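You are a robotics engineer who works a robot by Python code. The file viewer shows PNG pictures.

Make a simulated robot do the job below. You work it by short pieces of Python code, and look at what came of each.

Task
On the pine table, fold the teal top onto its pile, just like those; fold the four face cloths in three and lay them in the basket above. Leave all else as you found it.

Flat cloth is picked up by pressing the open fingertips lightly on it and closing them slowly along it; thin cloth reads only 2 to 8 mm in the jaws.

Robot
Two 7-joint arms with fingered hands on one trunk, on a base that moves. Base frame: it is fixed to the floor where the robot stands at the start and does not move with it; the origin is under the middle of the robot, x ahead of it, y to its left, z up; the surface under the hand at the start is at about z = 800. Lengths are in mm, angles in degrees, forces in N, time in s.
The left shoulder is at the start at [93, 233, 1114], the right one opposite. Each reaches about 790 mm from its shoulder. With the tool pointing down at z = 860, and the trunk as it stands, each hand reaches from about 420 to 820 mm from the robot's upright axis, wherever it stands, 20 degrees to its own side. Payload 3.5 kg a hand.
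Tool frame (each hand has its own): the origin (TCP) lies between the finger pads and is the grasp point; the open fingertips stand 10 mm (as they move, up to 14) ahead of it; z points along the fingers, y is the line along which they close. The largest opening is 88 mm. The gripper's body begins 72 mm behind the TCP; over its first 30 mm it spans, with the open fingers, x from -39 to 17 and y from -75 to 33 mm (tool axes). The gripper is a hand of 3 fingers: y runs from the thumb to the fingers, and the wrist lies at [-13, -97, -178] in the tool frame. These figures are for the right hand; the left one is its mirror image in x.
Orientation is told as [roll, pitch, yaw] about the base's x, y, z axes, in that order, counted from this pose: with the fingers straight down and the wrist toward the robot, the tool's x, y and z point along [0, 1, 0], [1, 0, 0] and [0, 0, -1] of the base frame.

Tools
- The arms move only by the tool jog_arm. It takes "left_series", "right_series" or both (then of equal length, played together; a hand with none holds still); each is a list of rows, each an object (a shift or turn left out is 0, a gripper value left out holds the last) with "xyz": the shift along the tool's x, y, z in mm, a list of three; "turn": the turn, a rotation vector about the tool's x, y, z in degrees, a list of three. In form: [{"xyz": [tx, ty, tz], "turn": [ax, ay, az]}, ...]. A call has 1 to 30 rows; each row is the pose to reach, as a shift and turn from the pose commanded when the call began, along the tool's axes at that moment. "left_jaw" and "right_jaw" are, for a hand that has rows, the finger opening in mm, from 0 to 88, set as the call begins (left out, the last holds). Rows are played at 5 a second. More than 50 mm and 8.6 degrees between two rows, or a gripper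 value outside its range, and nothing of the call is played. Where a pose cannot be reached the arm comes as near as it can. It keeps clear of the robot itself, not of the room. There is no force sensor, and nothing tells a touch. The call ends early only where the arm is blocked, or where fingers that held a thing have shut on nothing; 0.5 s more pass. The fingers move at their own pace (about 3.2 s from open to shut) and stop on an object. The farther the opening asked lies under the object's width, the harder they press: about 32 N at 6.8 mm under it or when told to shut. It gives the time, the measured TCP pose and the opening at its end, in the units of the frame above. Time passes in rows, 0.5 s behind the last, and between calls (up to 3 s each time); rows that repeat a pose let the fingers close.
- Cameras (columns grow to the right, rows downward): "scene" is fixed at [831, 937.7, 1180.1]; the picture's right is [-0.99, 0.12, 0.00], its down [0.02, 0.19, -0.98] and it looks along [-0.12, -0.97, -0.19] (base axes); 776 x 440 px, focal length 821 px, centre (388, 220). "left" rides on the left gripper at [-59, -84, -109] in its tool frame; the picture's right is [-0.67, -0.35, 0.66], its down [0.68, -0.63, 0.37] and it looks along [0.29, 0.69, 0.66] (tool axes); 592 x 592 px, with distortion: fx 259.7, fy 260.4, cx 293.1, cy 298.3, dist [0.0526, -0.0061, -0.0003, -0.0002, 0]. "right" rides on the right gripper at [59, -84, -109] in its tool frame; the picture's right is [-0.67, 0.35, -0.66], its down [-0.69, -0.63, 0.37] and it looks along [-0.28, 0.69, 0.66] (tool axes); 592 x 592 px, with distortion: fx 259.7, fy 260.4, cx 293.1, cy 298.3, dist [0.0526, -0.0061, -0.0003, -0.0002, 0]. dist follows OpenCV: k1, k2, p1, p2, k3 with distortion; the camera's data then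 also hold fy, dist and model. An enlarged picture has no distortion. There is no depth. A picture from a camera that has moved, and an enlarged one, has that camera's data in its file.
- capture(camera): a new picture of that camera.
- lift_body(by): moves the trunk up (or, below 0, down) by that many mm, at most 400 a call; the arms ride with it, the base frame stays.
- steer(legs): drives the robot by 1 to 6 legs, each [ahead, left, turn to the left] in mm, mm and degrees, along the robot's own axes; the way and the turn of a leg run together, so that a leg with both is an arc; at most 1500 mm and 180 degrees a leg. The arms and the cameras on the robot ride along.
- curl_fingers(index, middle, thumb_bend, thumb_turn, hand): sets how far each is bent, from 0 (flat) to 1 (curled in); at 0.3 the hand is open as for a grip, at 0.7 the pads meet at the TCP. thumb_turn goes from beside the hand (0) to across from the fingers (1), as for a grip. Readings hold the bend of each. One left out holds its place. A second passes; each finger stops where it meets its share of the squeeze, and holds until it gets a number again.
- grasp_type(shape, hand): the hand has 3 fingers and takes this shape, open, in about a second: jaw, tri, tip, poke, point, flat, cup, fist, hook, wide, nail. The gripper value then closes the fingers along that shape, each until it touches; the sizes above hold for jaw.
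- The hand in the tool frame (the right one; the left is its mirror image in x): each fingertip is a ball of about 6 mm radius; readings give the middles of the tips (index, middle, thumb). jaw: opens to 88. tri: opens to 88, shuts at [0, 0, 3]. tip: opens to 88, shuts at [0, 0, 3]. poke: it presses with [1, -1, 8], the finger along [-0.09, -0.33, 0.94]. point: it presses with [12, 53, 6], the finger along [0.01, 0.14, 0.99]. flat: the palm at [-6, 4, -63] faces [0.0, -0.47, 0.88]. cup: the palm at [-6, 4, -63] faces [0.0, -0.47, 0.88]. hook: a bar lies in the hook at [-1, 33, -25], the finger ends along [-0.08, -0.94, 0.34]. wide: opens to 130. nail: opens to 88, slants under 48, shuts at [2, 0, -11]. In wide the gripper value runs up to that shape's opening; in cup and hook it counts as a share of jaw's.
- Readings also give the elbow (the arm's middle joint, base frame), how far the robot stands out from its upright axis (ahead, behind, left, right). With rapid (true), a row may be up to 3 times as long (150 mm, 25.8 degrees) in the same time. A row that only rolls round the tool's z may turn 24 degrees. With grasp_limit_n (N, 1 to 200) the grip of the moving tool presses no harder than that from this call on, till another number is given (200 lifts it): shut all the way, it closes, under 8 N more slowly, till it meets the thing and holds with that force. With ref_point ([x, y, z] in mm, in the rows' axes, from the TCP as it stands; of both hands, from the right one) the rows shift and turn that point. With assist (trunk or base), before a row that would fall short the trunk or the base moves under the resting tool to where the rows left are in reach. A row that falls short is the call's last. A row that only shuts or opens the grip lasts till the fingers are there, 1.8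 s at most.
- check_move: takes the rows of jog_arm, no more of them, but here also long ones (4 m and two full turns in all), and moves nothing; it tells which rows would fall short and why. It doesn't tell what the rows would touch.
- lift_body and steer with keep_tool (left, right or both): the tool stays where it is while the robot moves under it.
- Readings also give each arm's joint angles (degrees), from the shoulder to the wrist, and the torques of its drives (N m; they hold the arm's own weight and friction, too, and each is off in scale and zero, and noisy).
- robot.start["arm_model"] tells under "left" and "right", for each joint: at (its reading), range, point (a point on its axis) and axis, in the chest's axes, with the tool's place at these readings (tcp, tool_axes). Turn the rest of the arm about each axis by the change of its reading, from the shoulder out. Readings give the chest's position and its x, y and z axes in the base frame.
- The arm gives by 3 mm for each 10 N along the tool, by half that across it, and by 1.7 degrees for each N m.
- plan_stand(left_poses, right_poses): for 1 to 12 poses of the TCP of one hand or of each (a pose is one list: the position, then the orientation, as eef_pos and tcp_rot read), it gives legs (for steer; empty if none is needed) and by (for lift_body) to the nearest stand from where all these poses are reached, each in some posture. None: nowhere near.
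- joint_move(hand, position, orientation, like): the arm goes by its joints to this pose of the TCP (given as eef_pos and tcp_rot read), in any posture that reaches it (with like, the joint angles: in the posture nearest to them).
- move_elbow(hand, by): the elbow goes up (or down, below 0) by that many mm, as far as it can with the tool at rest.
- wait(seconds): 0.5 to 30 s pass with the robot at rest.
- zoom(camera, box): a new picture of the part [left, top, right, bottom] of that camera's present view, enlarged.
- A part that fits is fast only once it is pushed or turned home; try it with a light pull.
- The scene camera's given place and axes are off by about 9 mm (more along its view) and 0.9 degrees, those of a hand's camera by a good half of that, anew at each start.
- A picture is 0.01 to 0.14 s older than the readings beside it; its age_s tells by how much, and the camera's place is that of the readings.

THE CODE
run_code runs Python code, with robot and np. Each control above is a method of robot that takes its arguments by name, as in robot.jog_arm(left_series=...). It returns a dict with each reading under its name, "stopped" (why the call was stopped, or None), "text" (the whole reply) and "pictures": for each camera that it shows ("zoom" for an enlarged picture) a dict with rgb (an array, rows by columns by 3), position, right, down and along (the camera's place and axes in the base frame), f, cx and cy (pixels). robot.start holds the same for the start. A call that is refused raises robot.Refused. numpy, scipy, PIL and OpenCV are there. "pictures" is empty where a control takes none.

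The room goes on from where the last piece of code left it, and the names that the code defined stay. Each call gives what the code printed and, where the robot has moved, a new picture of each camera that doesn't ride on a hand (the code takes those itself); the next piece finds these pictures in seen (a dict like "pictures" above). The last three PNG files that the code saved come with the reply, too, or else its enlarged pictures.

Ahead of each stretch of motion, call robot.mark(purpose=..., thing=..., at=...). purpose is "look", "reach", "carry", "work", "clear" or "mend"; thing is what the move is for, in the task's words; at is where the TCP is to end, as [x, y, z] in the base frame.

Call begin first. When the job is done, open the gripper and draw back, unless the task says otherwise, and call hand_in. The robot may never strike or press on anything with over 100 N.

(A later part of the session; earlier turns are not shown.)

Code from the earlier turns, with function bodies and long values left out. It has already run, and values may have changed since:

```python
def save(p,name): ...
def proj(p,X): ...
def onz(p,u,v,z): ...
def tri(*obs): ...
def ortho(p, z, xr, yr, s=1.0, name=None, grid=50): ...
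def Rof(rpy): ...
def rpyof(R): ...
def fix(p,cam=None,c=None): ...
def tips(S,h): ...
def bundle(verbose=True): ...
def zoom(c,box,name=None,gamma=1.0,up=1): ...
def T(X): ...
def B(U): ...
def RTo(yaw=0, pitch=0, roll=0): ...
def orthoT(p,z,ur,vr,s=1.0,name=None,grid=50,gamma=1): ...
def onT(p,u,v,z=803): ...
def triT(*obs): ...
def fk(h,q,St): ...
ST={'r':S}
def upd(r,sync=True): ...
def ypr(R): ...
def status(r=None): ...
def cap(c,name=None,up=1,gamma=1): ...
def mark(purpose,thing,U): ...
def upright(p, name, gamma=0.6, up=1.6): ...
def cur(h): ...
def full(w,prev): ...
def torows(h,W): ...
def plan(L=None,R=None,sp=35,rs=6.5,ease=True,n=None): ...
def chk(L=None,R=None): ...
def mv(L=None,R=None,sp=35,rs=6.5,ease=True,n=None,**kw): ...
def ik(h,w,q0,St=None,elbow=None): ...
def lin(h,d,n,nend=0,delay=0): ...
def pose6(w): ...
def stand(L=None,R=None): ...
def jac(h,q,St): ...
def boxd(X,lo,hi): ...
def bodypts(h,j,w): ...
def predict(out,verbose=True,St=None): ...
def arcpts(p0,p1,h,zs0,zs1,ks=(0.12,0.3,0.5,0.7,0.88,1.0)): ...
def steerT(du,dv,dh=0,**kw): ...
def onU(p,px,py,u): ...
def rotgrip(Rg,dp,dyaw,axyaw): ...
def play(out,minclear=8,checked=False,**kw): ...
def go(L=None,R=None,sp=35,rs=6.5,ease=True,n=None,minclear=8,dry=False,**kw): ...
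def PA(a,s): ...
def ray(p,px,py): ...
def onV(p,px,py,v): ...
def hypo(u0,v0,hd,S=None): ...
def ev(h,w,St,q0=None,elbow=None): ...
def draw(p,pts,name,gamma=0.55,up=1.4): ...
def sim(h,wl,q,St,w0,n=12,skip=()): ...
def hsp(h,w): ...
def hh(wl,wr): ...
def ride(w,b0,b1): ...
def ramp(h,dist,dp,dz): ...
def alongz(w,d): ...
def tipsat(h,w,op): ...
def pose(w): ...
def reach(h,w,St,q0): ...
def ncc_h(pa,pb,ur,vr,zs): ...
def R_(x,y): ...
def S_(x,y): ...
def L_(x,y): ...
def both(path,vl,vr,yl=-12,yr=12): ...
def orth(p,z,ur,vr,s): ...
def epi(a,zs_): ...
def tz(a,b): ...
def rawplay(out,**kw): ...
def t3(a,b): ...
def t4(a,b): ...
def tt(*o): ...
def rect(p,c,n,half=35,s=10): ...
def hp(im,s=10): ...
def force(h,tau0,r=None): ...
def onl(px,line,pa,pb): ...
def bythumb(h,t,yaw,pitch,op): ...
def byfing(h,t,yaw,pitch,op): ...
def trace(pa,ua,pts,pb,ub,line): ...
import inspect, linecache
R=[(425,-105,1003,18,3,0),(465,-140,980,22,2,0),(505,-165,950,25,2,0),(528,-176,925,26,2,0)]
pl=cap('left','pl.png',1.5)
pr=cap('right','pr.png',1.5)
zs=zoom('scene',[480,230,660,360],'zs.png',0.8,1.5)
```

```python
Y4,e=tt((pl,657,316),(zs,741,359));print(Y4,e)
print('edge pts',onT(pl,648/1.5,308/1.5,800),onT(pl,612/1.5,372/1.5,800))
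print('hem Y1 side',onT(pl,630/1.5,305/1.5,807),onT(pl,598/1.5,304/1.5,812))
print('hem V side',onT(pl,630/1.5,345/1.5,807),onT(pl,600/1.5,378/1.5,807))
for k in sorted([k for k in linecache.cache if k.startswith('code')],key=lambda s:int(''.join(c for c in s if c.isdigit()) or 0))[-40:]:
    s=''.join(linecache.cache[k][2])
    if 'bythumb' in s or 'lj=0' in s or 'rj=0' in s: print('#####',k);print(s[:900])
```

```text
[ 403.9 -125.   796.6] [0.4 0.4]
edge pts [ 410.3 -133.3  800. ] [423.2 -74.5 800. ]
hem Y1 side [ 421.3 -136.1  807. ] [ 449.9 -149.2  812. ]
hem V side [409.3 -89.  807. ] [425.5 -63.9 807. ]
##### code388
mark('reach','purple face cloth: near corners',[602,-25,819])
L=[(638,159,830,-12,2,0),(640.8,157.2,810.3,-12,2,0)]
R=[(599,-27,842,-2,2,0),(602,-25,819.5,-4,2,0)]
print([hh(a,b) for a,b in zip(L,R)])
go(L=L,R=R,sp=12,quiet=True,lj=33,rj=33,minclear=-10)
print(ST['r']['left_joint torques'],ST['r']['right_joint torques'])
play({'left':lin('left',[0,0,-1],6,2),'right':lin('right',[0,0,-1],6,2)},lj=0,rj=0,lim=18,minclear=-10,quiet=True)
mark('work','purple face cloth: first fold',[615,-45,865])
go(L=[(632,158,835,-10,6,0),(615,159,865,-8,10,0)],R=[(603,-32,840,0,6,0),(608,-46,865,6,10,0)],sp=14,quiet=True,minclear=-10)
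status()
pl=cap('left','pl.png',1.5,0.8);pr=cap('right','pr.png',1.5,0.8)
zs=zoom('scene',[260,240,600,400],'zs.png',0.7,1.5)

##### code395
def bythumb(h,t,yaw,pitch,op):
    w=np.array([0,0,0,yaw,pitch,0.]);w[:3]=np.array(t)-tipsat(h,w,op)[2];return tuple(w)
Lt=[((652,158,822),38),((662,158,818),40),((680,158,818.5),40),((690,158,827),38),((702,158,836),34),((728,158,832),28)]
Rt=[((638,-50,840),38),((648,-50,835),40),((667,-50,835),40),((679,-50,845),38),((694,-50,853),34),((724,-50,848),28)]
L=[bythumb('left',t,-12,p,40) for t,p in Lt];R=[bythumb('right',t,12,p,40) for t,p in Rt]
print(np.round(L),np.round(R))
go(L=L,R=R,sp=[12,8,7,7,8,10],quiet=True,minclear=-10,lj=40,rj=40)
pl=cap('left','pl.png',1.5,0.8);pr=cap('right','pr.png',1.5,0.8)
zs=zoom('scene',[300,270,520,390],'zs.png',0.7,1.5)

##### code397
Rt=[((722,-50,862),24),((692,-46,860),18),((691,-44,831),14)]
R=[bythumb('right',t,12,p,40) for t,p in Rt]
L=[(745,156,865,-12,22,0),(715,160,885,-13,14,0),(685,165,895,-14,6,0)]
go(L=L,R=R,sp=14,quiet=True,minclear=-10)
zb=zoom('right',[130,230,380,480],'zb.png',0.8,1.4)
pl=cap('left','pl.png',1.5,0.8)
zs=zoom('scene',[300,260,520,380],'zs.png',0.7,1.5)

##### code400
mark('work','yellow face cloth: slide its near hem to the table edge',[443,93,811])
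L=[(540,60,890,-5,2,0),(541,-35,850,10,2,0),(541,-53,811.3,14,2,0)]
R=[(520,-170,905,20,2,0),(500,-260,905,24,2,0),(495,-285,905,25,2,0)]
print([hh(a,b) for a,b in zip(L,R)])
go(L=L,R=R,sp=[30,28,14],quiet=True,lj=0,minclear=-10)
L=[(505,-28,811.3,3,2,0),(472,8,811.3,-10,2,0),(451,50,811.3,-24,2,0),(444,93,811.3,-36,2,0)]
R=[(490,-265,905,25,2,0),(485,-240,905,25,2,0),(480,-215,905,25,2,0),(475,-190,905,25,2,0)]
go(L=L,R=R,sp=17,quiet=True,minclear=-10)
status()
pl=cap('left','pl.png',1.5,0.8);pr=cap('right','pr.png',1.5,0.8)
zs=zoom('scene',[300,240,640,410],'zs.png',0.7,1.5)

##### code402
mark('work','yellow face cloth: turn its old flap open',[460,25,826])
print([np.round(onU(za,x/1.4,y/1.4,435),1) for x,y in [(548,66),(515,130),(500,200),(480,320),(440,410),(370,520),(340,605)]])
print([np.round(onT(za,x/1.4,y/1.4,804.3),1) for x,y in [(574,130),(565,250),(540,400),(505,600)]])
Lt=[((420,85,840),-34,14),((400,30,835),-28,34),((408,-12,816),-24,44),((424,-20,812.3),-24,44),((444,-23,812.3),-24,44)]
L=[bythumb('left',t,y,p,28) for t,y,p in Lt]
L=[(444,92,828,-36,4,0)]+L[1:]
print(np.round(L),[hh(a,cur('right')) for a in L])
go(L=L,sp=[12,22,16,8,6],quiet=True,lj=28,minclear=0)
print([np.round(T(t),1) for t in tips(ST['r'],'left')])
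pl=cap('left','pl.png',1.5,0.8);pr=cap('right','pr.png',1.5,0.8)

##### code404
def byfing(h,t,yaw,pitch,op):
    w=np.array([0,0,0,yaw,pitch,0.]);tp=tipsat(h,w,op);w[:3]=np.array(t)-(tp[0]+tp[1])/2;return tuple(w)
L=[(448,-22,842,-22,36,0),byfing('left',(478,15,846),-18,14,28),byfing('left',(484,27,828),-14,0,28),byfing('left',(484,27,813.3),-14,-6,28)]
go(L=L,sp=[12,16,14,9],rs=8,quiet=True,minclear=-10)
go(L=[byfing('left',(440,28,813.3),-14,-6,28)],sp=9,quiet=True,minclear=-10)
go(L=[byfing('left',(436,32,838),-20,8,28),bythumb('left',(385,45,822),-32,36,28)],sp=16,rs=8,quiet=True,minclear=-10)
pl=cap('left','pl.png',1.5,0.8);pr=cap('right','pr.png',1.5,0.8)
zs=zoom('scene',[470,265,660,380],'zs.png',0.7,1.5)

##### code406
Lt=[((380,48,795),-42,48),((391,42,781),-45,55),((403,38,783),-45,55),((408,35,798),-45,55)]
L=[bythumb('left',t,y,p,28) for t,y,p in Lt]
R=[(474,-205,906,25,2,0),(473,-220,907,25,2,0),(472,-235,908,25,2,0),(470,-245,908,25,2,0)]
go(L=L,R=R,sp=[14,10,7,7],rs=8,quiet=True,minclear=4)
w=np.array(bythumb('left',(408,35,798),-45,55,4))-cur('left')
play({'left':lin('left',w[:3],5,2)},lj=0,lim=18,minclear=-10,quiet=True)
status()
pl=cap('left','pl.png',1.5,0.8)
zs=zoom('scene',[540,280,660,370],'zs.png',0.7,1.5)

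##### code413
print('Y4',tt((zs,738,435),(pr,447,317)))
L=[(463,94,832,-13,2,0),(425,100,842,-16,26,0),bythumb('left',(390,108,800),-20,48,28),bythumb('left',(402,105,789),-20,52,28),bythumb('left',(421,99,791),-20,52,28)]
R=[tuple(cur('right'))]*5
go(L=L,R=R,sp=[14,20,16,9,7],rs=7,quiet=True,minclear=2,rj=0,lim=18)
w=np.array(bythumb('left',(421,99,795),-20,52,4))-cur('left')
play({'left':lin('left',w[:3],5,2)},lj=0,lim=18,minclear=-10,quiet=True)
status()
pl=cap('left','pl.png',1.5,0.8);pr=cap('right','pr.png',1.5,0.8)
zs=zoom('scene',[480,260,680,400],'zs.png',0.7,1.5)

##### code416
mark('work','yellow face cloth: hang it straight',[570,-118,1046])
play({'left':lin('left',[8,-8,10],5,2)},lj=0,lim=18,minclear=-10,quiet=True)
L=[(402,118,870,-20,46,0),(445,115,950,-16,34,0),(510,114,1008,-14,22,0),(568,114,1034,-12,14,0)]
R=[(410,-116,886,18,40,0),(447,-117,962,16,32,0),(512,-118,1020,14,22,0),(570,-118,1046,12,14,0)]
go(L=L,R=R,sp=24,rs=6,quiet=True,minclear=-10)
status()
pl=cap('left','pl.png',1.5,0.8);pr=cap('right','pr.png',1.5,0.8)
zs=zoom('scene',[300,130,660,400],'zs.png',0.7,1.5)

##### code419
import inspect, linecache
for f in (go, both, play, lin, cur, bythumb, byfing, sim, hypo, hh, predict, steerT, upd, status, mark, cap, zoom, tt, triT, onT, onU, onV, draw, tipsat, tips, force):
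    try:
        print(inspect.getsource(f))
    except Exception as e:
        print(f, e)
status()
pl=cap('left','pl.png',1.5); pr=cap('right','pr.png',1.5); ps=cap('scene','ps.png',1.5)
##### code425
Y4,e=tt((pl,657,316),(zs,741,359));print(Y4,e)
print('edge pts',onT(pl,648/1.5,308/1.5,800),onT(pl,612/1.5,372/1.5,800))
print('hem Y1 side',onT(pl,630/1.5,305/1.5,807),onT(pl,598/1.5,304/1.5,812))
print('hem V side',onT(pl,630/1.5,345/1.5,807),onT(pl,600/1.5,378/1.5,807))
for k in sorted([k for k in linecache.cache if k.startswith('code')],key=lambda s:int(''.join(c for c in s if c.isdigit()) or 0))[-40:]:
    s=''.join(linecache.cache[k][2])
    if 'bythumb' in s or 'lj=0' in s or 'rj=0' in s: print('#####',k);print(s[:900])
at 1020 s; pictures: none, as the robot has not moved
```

```python
L=[(372,30,880,-26,28,0),(365,-60,840,-10,42,0),bythumb('left',(378,-118,790),2,52,30)]
print(np.round(L),[hh(a,cur('right')) for a in L])
mark('reach','yellow face cloth: second corner',[419,-117,801])
go(L=L,sp=[26,28,16],rs=7,lj=30,minclear=8)
pl=cap('left','pl.png',1.5,0.8); zs=zoom('scene',[520,240,700,350],'zs.png',0.8,1.5)
print([np.round(T(t),1) for t in tips(ST['r'],'left')])
```

```text
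[[ 372.   30.  880.  -26.   28.    0.]
 [ 365.  -60.  840.  -10.   42.    0.]
 [ 389. -118.  808.    2.   52.    0.]] [(215, 3, 17, 'shelf', 266), (182, 3, 17, 'shelf', 266), (177, 3, 17, 'shelf', 266)]
left clear {'table': 83} end elbow [ 52. 135. 893.] q [ 28  -9 -55  67 -58 -76 116] lim 14 err 0
t 1023.4 stopped None base [-114.9  -27.4] 0.1 chest [-102.8  -26.3 1167. ] bow 7.0 travel [-244.0, 211.0] out [710.0, 250.0, 310.0, 370.0]
  left [ 388.4 -116.4  807.8] [ 1.5 52.   0.3] w 27.8 elbow [ 62.1 145.4 896. ] q [ 31  -6 -60  69 -51 -80 118]
  right [ 562.7 -195.2  924.8] [26.   2.1  0.1] w 0.0 elbow [ 206.5 -325.2 1019. ] q [ 58  23 -12  66  62 -86  18]
[array([ 403.6, -120.7,  821.9]), array([ 403.8, -106.4,  822.1]), array([ 376.5, -115.8,  789.4])]
at 1023 s; pictures: scene, pl.png, zs.png
```

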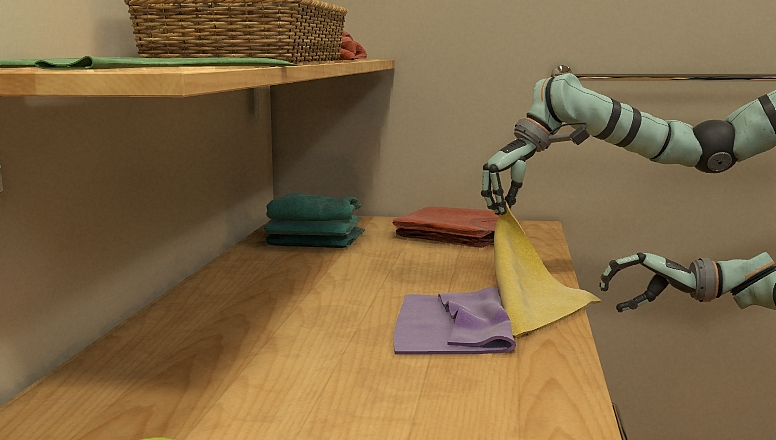

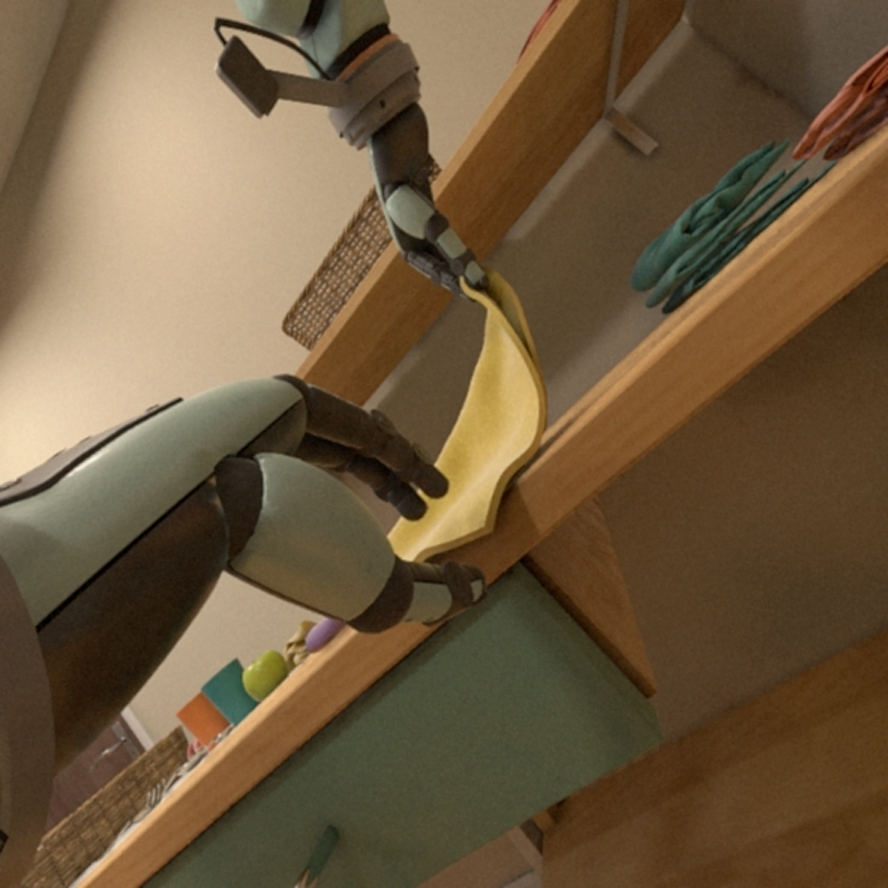

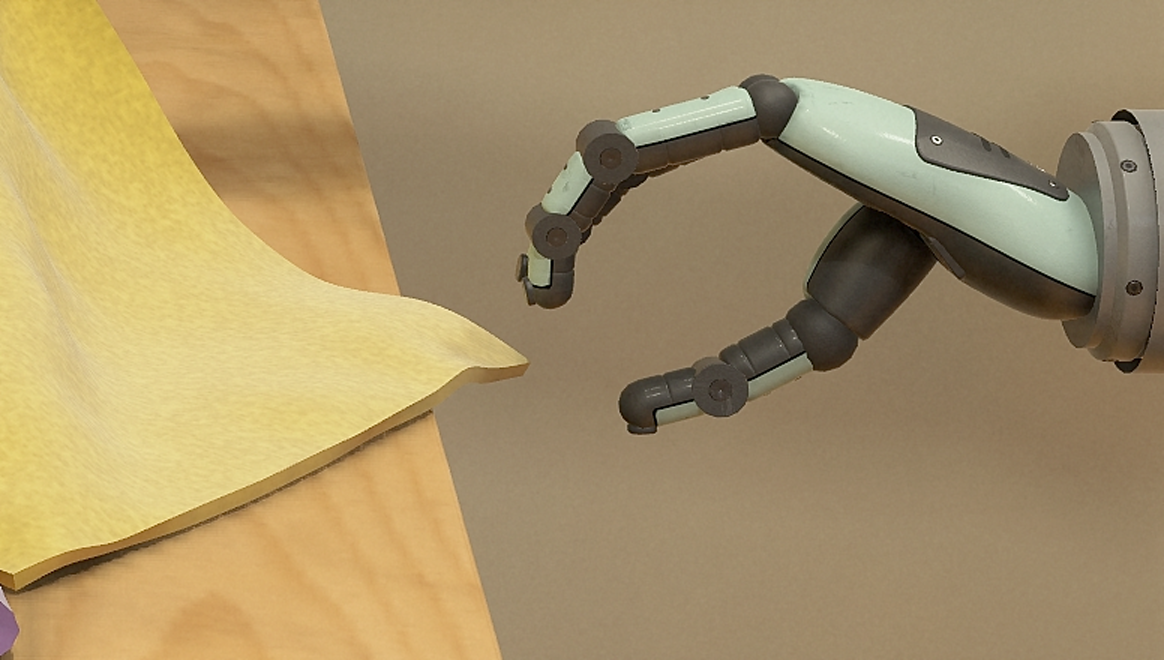

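```python
print('Y4',tt((pl,493,529),(zs,528,364)))
print('thumb in scene',onV(zs,641/1.5,402/1.5,-115.8),'finger',onV(zs,551/1.5,287/1.5,-106.4))
print('Y4 scene',onV(zs,528/1.5,364/1.5,-120))
z1=zoom('left',[230,270,390,430],'z1.png',0.7,1.5)
```

```text
Y4 (array([ 404. , -127.1,  794.7]), array([1.6, 1.6]))
thumb in scene [ 377.  -115.8  791. ] finger [ 402.2 -106.4  823.3]
Y4 scene [ 405.2 -120.   798.5]
at 1023 s; pictures: z1.png
```

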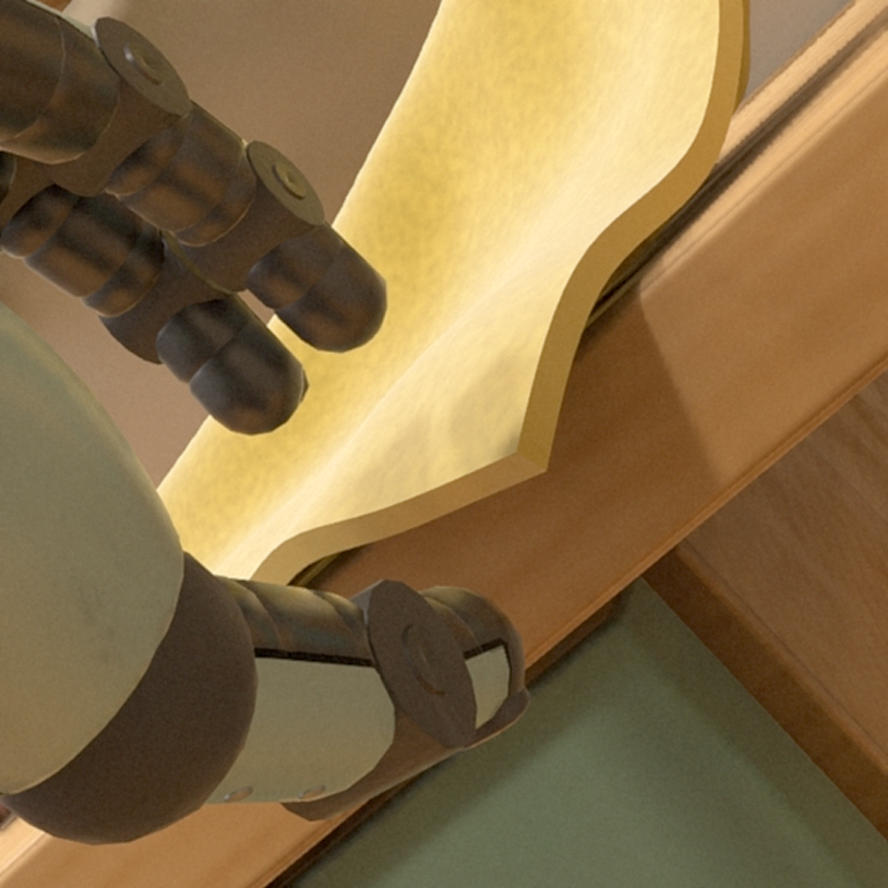

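```python
L=[bythumb('left',t,3,54,30) for t in [(400,-121,780),(411,-121,784),(420.5,-120.5,790)]]
go(L=L,sp=[10,7,6],lj=30,minclear=0)
w=np.array(bythumb('left',(420.5,-120.5,795),3,54,4))-cur('left')
play({'left':lin('left',w[:3],5,2)},lj=0,lim=18,minclear=-10,quiet=True)
status()
z1=zoom('left',[230,270,390,430],'z1.png',0.7,1.5); zs=zoom('scene',[520,240,700,350],'zs.png',0.8,1.5)
```

```text
left clear {'table': 60} end elbow [ 91. 119. 918.] q [ 39 -10 -57  54 -53 -77 125] lim 12 err 0
t 1025.2 stopped None base [-114.9  -27.4] 0.1 chest [-102.7  -26.4 1167.6] bow 7.0 travel [-244.0, 211.0] out [710.0, 250.0, 310.0, 370.0]
  left [ 430.4 -119.3  809. ] [ 2.8 54.1  0. ] w 27.8 elbow [112.3 132.1 928. ] q [ 44  -6 -67  57 -39 -86 130]
  right [ 562.8 -195.4  924.9] [26.   2.1  0.1] w 0.0 elbow [ 206.5 -325.2 1020. ] q [ 58  23 -12  66  62 -86  18]
t 1027.1 stopped None base [-114.9  -27.4] 0.1 chest [-103.3  -26.2 1167.1] bow 7.0 travel [-244.0, 211.0] out [710.0, 250.0, 310.0, 370.0]
  left [ 421.8 -119.9  804.7] [ 2.7 54.3  0. ] w 0.0 elbow [122.9 134.9 935. ] q [ 47  -5 -74  57 -31 -92 134]
  right [ 562.3 -195.2  924.9] [26.   2.1  0.1] w 0.0 elbow [ 206.5 -325.2 1020. ] q [ 58  23 -12  66  62 -86  18]
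at 1027 s; pictures: scene, z1.png, zs.png
```

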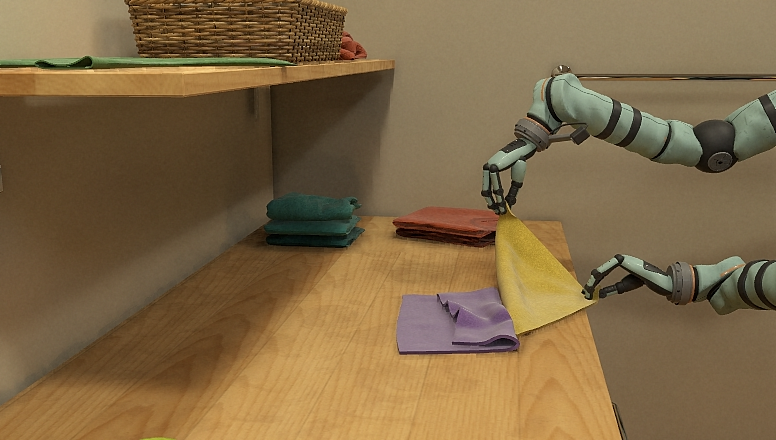

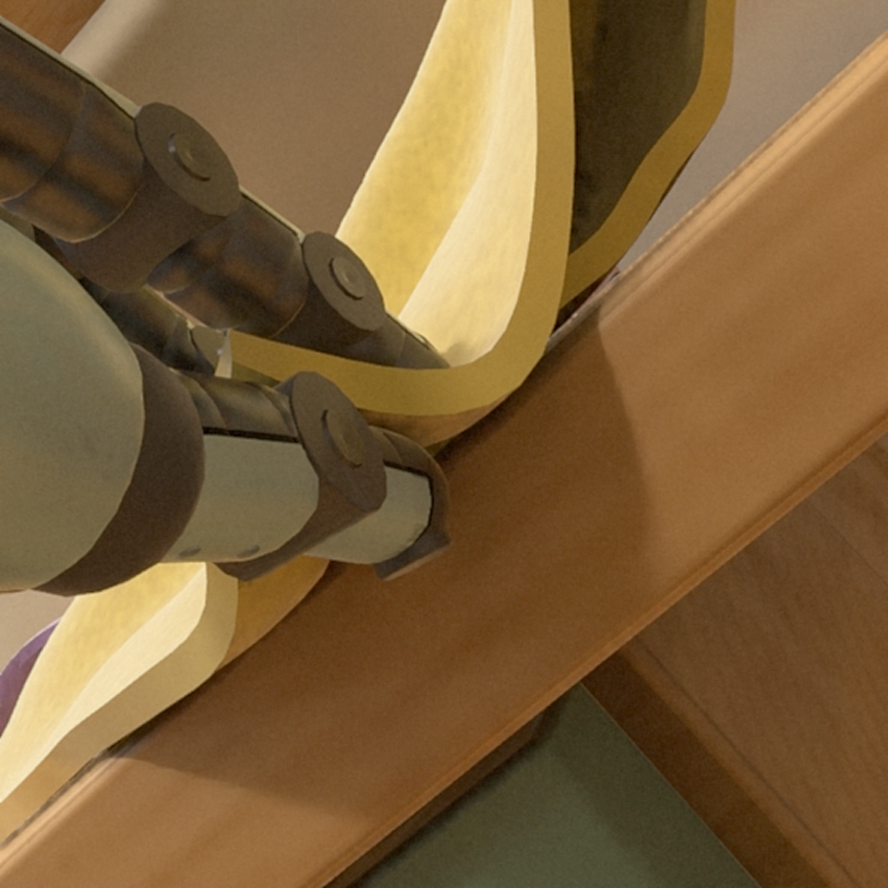

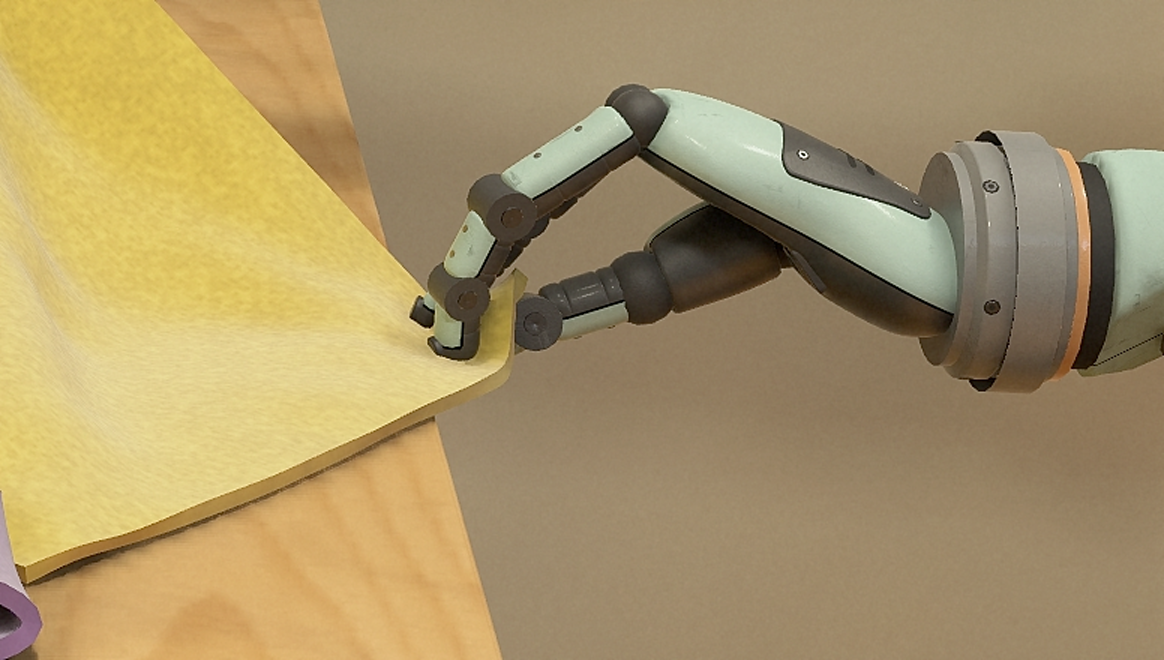

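```python
L=[(420,-112,830,2,52,0),(432,-85,890,-2,44,0),(450,-40,955,-6,33,0),(480,22,1000,-10,22,0),(512,84,1022,-12,14,0)]
R=[(560,-196,928,25,3,0),(550,-198,938,22,5,0),(532,-192,960,18,8,0),(516,-165,996,14,11,0),(512,-127,1030,12,14,0)]
print([hh(a,b) for a,b in zip(L,R)])
V=np.array([535,75,806.])
print([(round(np.linalg.norm(np.array(a[:3])-V)),round(np.linalg.norm(np.array(b[:3])-V)),round(np.linalg.norm(np.array(a[:3])-b[:3]))) for a,b in zip(L,R)])
o=go(L=L,R=R,sp=[12,22,24,24,22],rs=6,dry=True)
```

```text
[(146, 3, 17, 'shelf', 269), (103, 3, 17, 'shelf', 275), (94, 4, 17, 'shelf', 284), (88, 17, 17, 'shelf', 291), (100, 17, 17, 'shelf', 289)]
[(221, 298, 190), (208, 304, 170), (207, 308, 173), (208, 307, 190), (217, 303, 211)]
left clear {'table': 65} end elbow [ 208.  325. 1058.] q [ 63  36 -34  95  59 -91  66] lim 18 err 0
right clear {} end elbow [ 199. -301. 1001.] q [  56   18  -14   95   50 -104   53] lim 40 err 0
at 1027 s; pictures: scene
```

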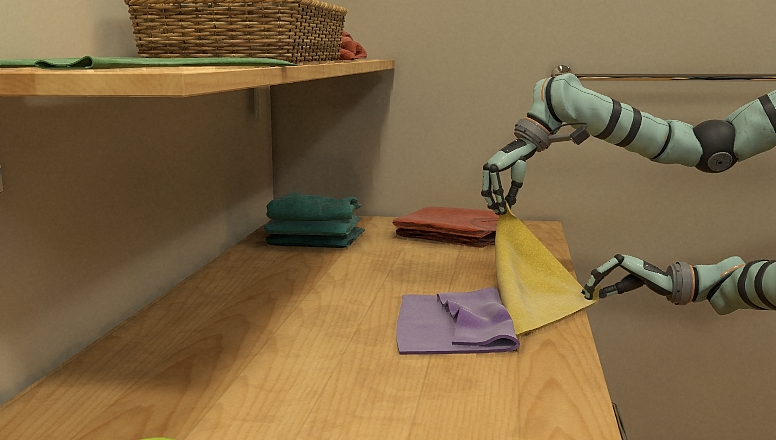

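```python
mark('work','yellow face cloth: hang it straight',[512,84,1022])
go(L=L,R=R,sp=[12,22,24,24,22],rs=6,quiet=True)
status()
pl=cap('left','pl.png',1.5,0.8); pr=cap('right','pr.png',1.5,0.8); zs=zoom('scene',[330,130,690,390],'zs.png',0.8,1.5)
```

```text
left clear {'table': 65} end elbow [ 208.  325. 1058.] q [ 63  36 -34  95  59 -91  66] lim 18 err 0
right clear {} end elbow [ 199. -301. 1001.] q [  56   18  -14   95   50 -104   53] lim 40 err 0
t 1031.4 stopped None base [-114.9  -27.4] 0.1 chest [-102.   -24.8 1166.5] bow 7.1 travel [-244.0, 211.0] out [660.0, 250.0, 430.0, 340.0]
  left [ 510.9   83.9 1022.8] [-11.9  14.2  -0.6] w 0.0 elbow [ 208.4  335.4 1069. ] q [ 64  39 -37  97  61 -89  69]
  right [ 509.8 -123.8 1031.9] [12.1 14.   0. ] w 0.0 elbow [ 199.7 -300.1 1000. ] q [  56   18  -14   97   50 -106   55]
at 1032 s; pictures: scene, pl.png, pr.png, zs.png
```

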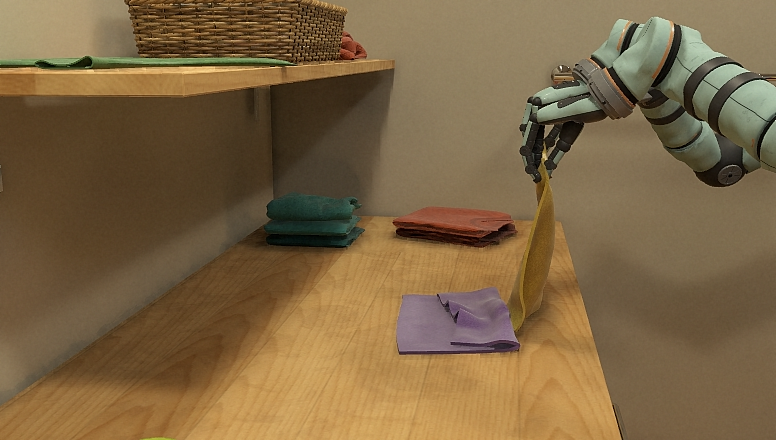

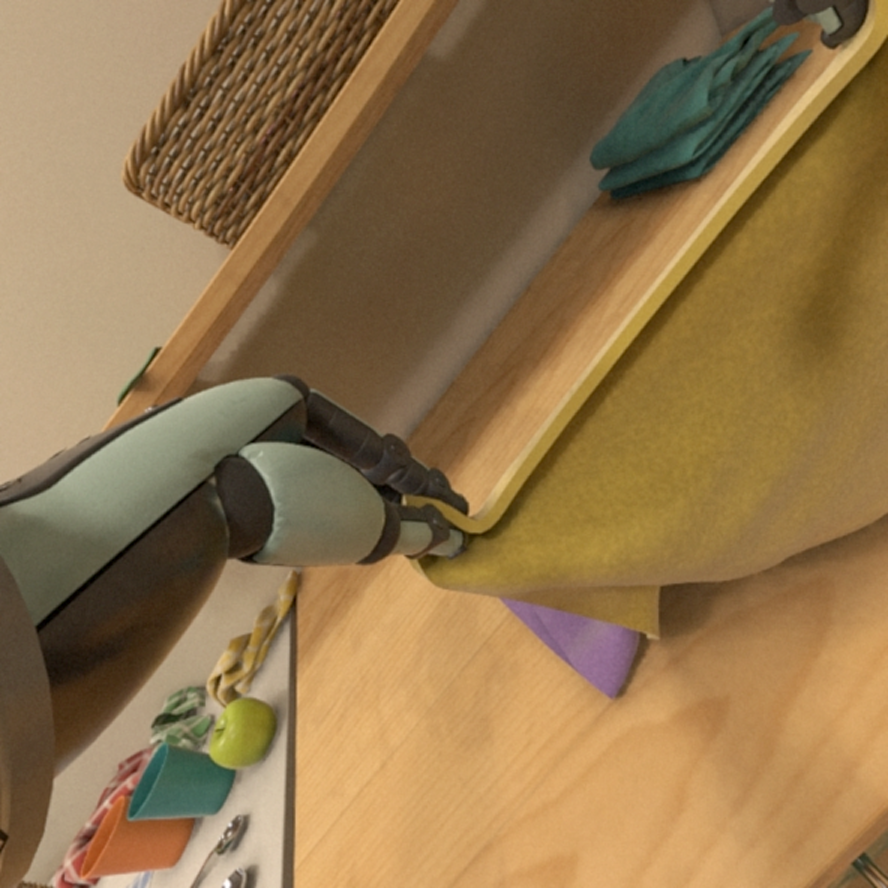

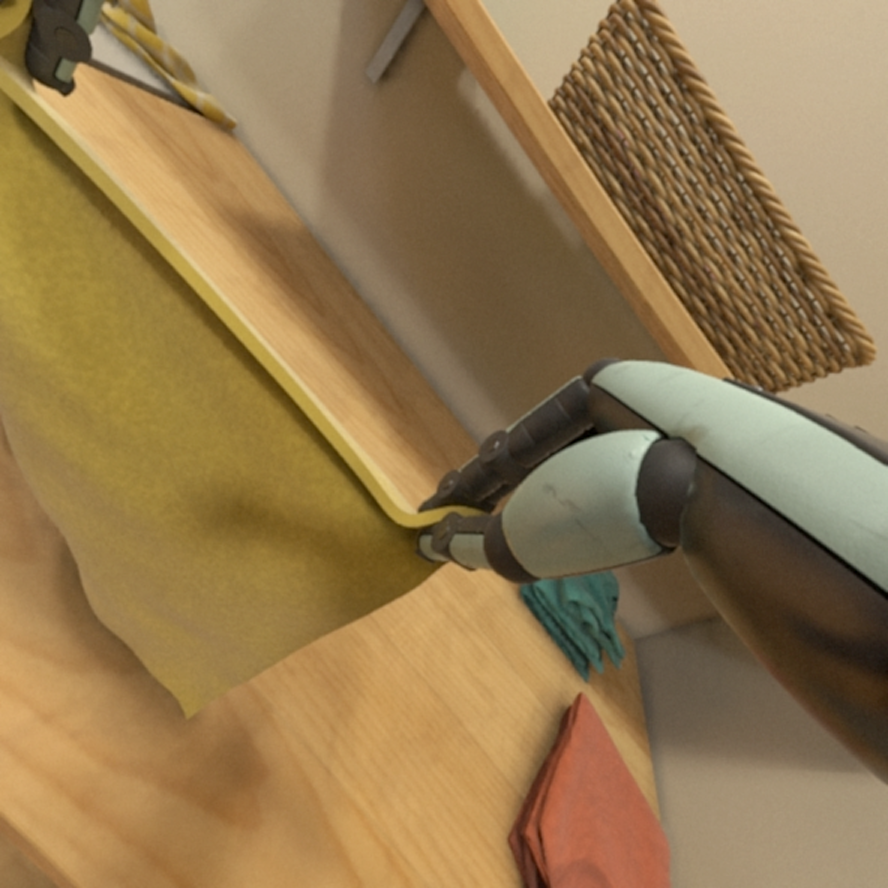

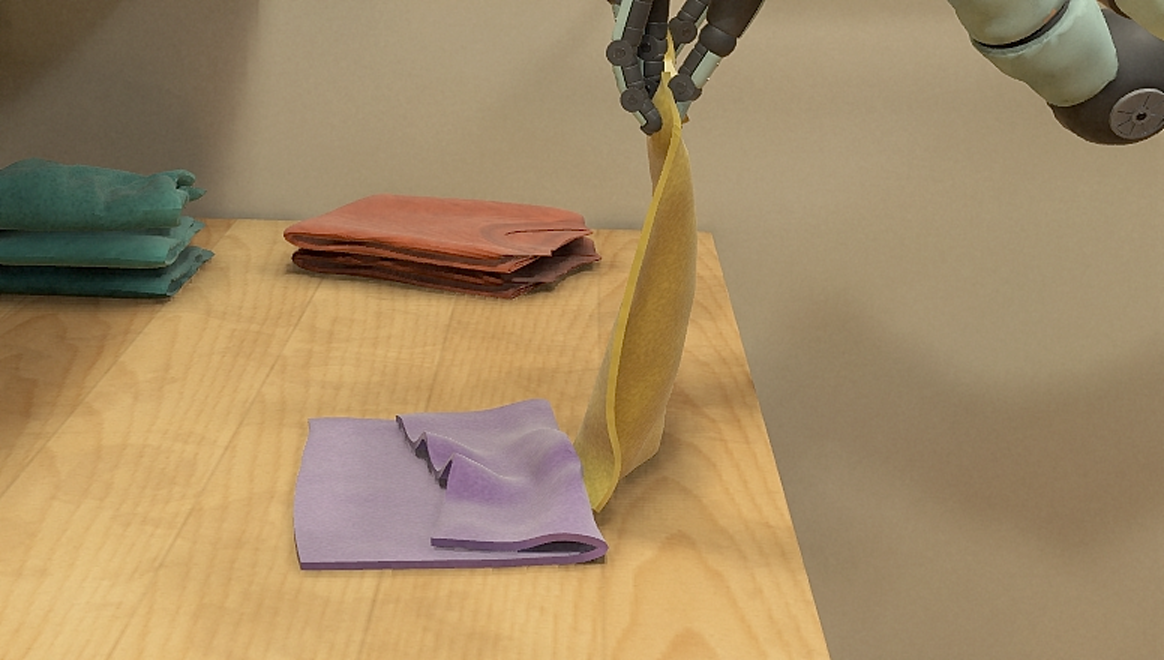

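```python
print('P near left',tt((pl,613,697),(zs,607,548)))
print('Y3',tt((pl,657,638),(zs,599,511)))
print('Y2',onT(pr,187/1.5,717/1.5,803),onT(pr,187/1.5,717/1.5,812))
print('hem',onT(pr,95/1.5,612/1.5,803),onT(pr,60/1.5,530/1.5,803),onT(pl,740/1.5,578/1.5,803),onT(pl,880/1.5,520/1.5,803))
print('P far left',onT(zs,301/1.5,567/1.5,800),'far right',onT(zs,308/1.5,419/1.5,805),'flap left',onV(zs,432/1.5,541/1.5,145))
print('crease right',onV(zs,551/1.5,402/1.5,-87),'flap right',onV(zs,397/1.5,417/1.5,-80),'link',onV(zs,579/1.5,458/1.5,70))
z3=zoom('scene',[430,270,570,370],'z3.png',0.7,1.5)
z1=zoom('left',[330,340,490,500],'z1.png',0.7,1.2)
```

```text
P near left (array([530.9, 128.5, 808.4]), array([0.6, 0.6]))
Y3 (array([534.6,  78.3, 810.1]), array([0.9, 0.9]))
Y2 [ 496.8 -143.1  803. ] [ 493.8 -141.5  812. ]
hem [499.8 -59.7 803. ] [514.9  -6.6 803. ] [525.9  13.4 803. ] [498.1 -56.2 803. ]
P far left [682.9 156.  800. ] far right [710.8 -80.1 805. ] flap left [618.3 145.  813.4]
crease right [563.8 -87.  820.6] flap right [656.3 -80.  808.9] link [546.6  70.  836.4]
at 1032 s; pictures: z3.png, z1.png
```

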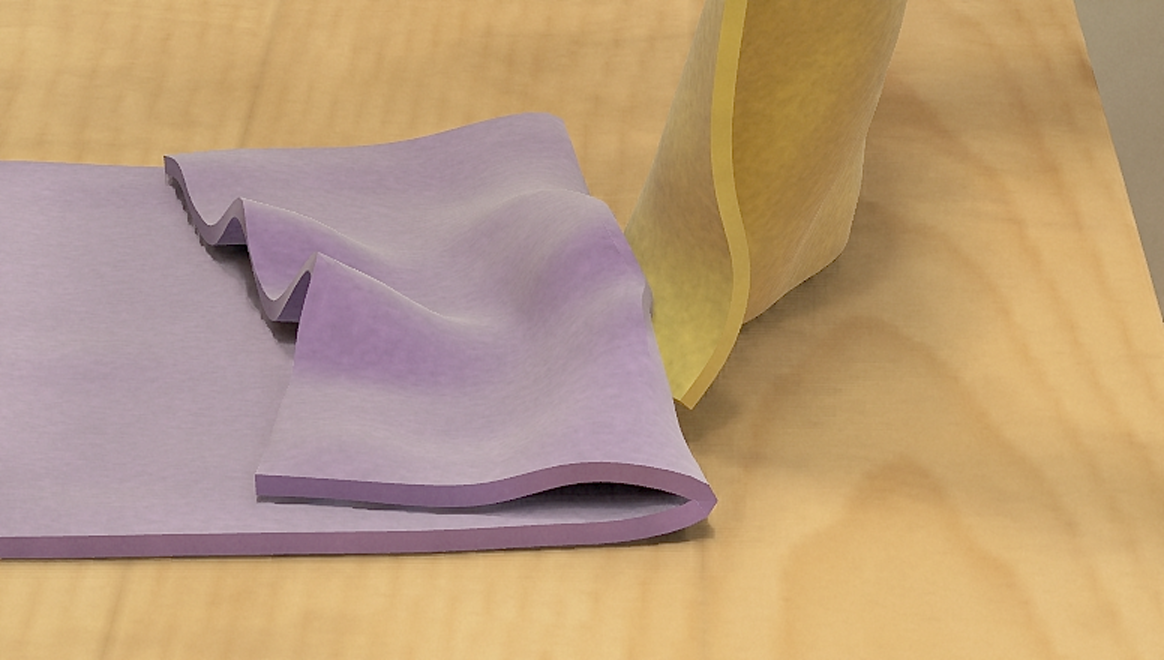

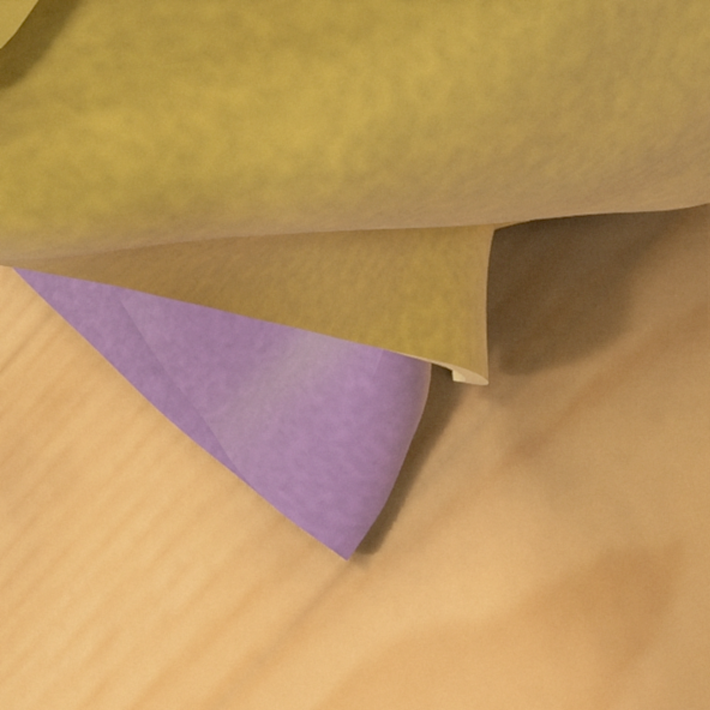

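```python
aa=np.array([0.991,0.131]);HL=np.array([537,62.]);HR=np.array([564.5,-146.])
def zp(path,dzr=0):
    L=[(*(HL+s*aa),z,-5,p,0) for s,z,p in path];R=[(*(HR+s*aa),z+dzr,19,p,0) for s,z,p in path];return L,R
St=hypo(8,-40,0,ST['r'])
path=[(0,1026,12),(35,1006,10),(88,955,4),(20,935,8),(-20,882,8),(30,884,-5),(57,848,-20),(70,848,-20),(100,890,-15)]
L,R=zp(path)
for h,W in (('left',L),('right',R)):
    q=ST['r'][h+'_joint angles'];w=cur(h)+np.array([123,-13,0,0,0,0])
    for w1 in W: q,w=sim(h,[w1],q,St,w)
```

```text
left [ 537.   62. 1026.   -5.   12.    0.] {} elbow [ 323.  333. 1058.] q [  61   40  -39  118   69 -117   98] lim 25 err 0
left [ 572.   67. 1006.   -5.   10.    0.] {} elbow [ 325.  326. 1054.] q [  61   39  -39  109   65 -108   89] lim 26 err 0
left [624.  74. 955.  -5.   4.   0.] {} elbow [ 333.  304. 1051.] q [ 63  35 -41  90  62 -95  76] lim 36 err 0
left [557.  65. 935.  -5.   8.   0.] {} elbow [ 303.  329. 1018.] q [  54   37  -43  109   56 -102   88] lim 35 err 0
left [517.  59. 882.  -5.   8.   0.] {} elbow [275. 336. 987.] q [  46   37  -48  114   47 -100   92] lim 30 err 0
left [567.  66. 884.  -5.  -5.   0.] {} elbow [ 314.  309. 1018.] q [  56   34  -45   95   65 -100   81] lim 31 err 0
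left [593.  69. 848.  -5. -20.   0.] {'table': 77} elbow [ 338.  262. 1034.] q [ 63  26 -45  69  76 -99  68] lim 49 err 0
left [606.  71. 848.  -5. -20.   0.] {'table': 77} elbow [ 343.  253. 1040.] q [ 65  25 -45  64  75 -97  65] lim 47 err 0
left [636.  75. 890.  -5. -15.   0.] {'table': 81} elbow [ 353.  252. 1061.] q [ 69  26 -43  63  74 -96  63] lim 47 err 0
right [ 564. -146. 1026.   19.   12.    0.] {} elbow [ 296. -331.  971.] q [  49   19  -11  112   62 -117   57] lim 32 err 0
right [ 599. -141. 1006.   19.   10.    0.] {} elbow [ 306. -325.  980.] q [  51   19  -13  101   58 -109   50] lim 33 err 0
right [ 652. -134.  955.   19.    4.    0.] {} elbow [ 325. -307. 1002.] q [ 57  17 -15  80  54 -96  41] lim 40 err 0
right [ 584. -143.  935.   19.    8.    0.] {} elbow [ 272. -334.  948.] q [  43   19  -16  102   52 -100   46] lim 40 err 0
right [ 545. -149.  882.   19.    8.    0.] {} elbow [ 225. -349.  916.] q [ 32  20 -19 108  46 -94  45] lim 36 err 0
right [ 594. -142.  884.   19.   -5.    0.] {} elbow [ 292. -315.  962.] q [  48   16  -18   86   56 -104   45] lim 37 err 0
right [ 621. -139.  848.   19.  -20.    0.] {'table': 77} elbow [ 335. -273. 1013.] q [  61   12  -19   56   59 -103   39] lim 34 err 0
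right [ 634. -137.  848.   19.  -20.    0.] {'table': 77} elbow [ 343. -265. 1028.] q [ 65  11 -19  49  58 -99  36] lim 34 err 0
right [ 664. -133.  890.   19.  -15.    0.] {'table': 81} elbow [ 356. -261. 1054.] q [ 70  12 -18  46  58 -95  33] lim 34 err 0
at 1032 s; pictures: none, as the robot has not moved
```

```python
mark('work','yellow face cloth: fold in three',[545,63,1024])
L,R=zp([(8,1024,12)],dzr=9)
go(L=L,R=R,sp=14,quiet=True)
r=steerT(122,-13,keep_tool='both')
pl=cap('left','pl.png',1.5,0.8); pr=cap('right','pr.png',1.5,0.8); zs=zoom('scene',[330,150,650,390],'zs.png',0.8,1.5)
```

```text
left clear {} end elbow [ 232.  288. 1083.] q [ 71  31 -40  83  58 -92  73] lim 50 err 0
right clear {} end elbow [ 225. -304. 1044.] q [ 65  21 -12  75  56 -91  35] lim 41 err 0
t 1036.9 stopped None base [  8.5 -39.7] 0.1 chest [  17.4  -38.  1166.7] bow 7.0 travel [-243.0, 212.0] out [590.0, 260.0, 440.0, 370.0]
  left [ 541.    63.5 1025.9] [-5.1 12.   0. ] w 0.0 elbow [ 317.9  328.9 1054. ] q [  61   39  -37  117   68 -117   96]
  right [ 567.6 -142.7 1035.2] [19.3 12.4  0.1] w 0.0 elbow [ 301.8 -336.6  982. ] q [  51   21  -12  111   64 -117   58]
at 1037 s; pictures: scene, pl.png, pr.png, zs.png
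```

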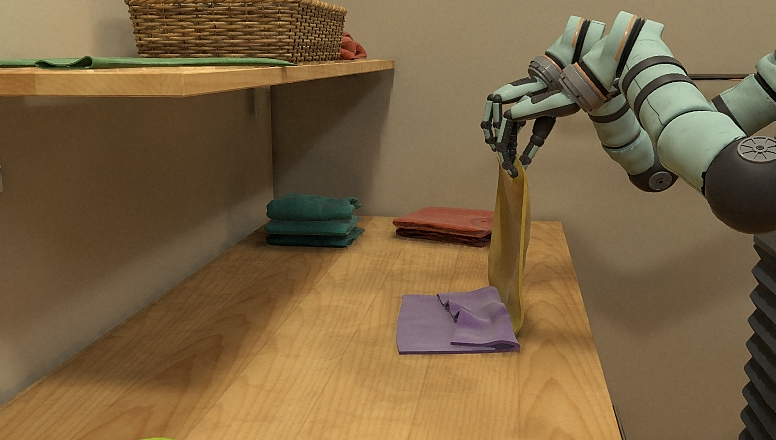

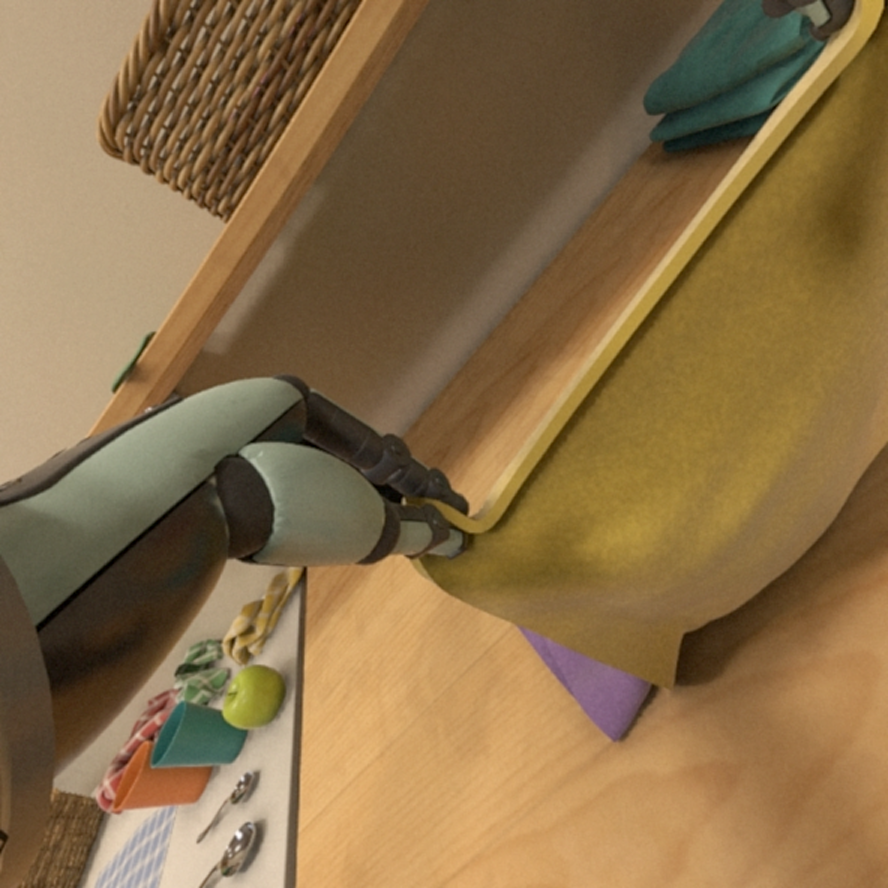

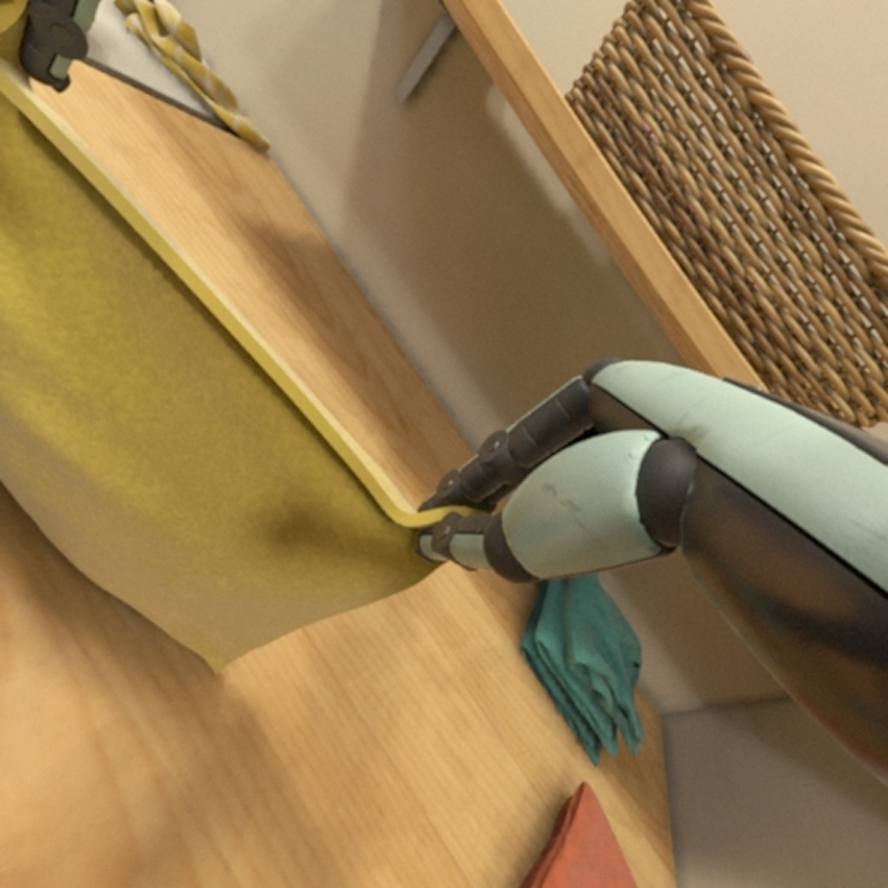

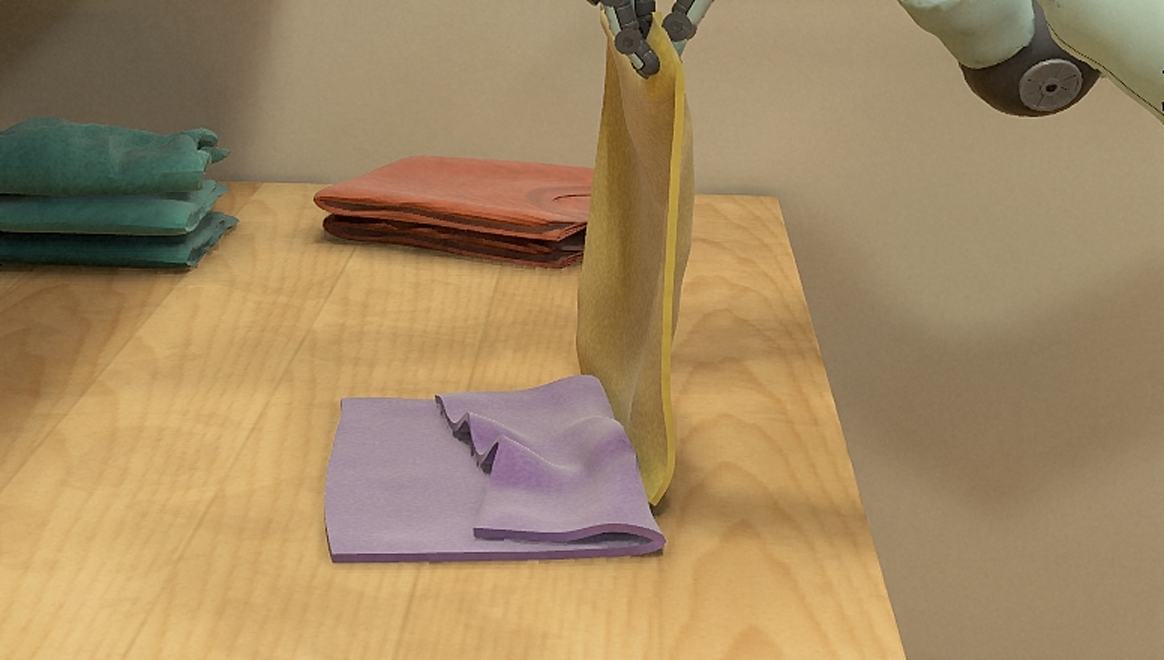

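```python
print('Y2',onT(pr,220/1.5,672/1.5,803),'hem',onT(pr,90/1.5,577/1.5,803),onT(pr,30/1.5,515/1.5,803))
L,R=zp([(26,1008,11),(54,985,8),(74,967,5),(88,955,4)])
go(L=L,R=R,sp=11,quiet=True)
pl=cap('left','pl.png',1.5,0.8); pr=cap('right','pr.png',1.5,0.8); zs=zoom('scene',[350,190,610,380],'zs.png',0.8,1.5)
```

```text
Y2 [ 578.5 -158.1  803. ] hem [551.8 -61.4 803. ] [546.2 -12.  803. ]
left clear {} end elbow [ 330.  300. 1048.] q [ 63  33 -40  89  61 -95  74] lim 28 err 0
right clear {} end elbow [ 325. -310. 1007.] q [ 58  18 -17  79  55 -95  41] lim 34 err 0
at 1040 s; pictures: scene, pl.png, pr.png, zs.png
```

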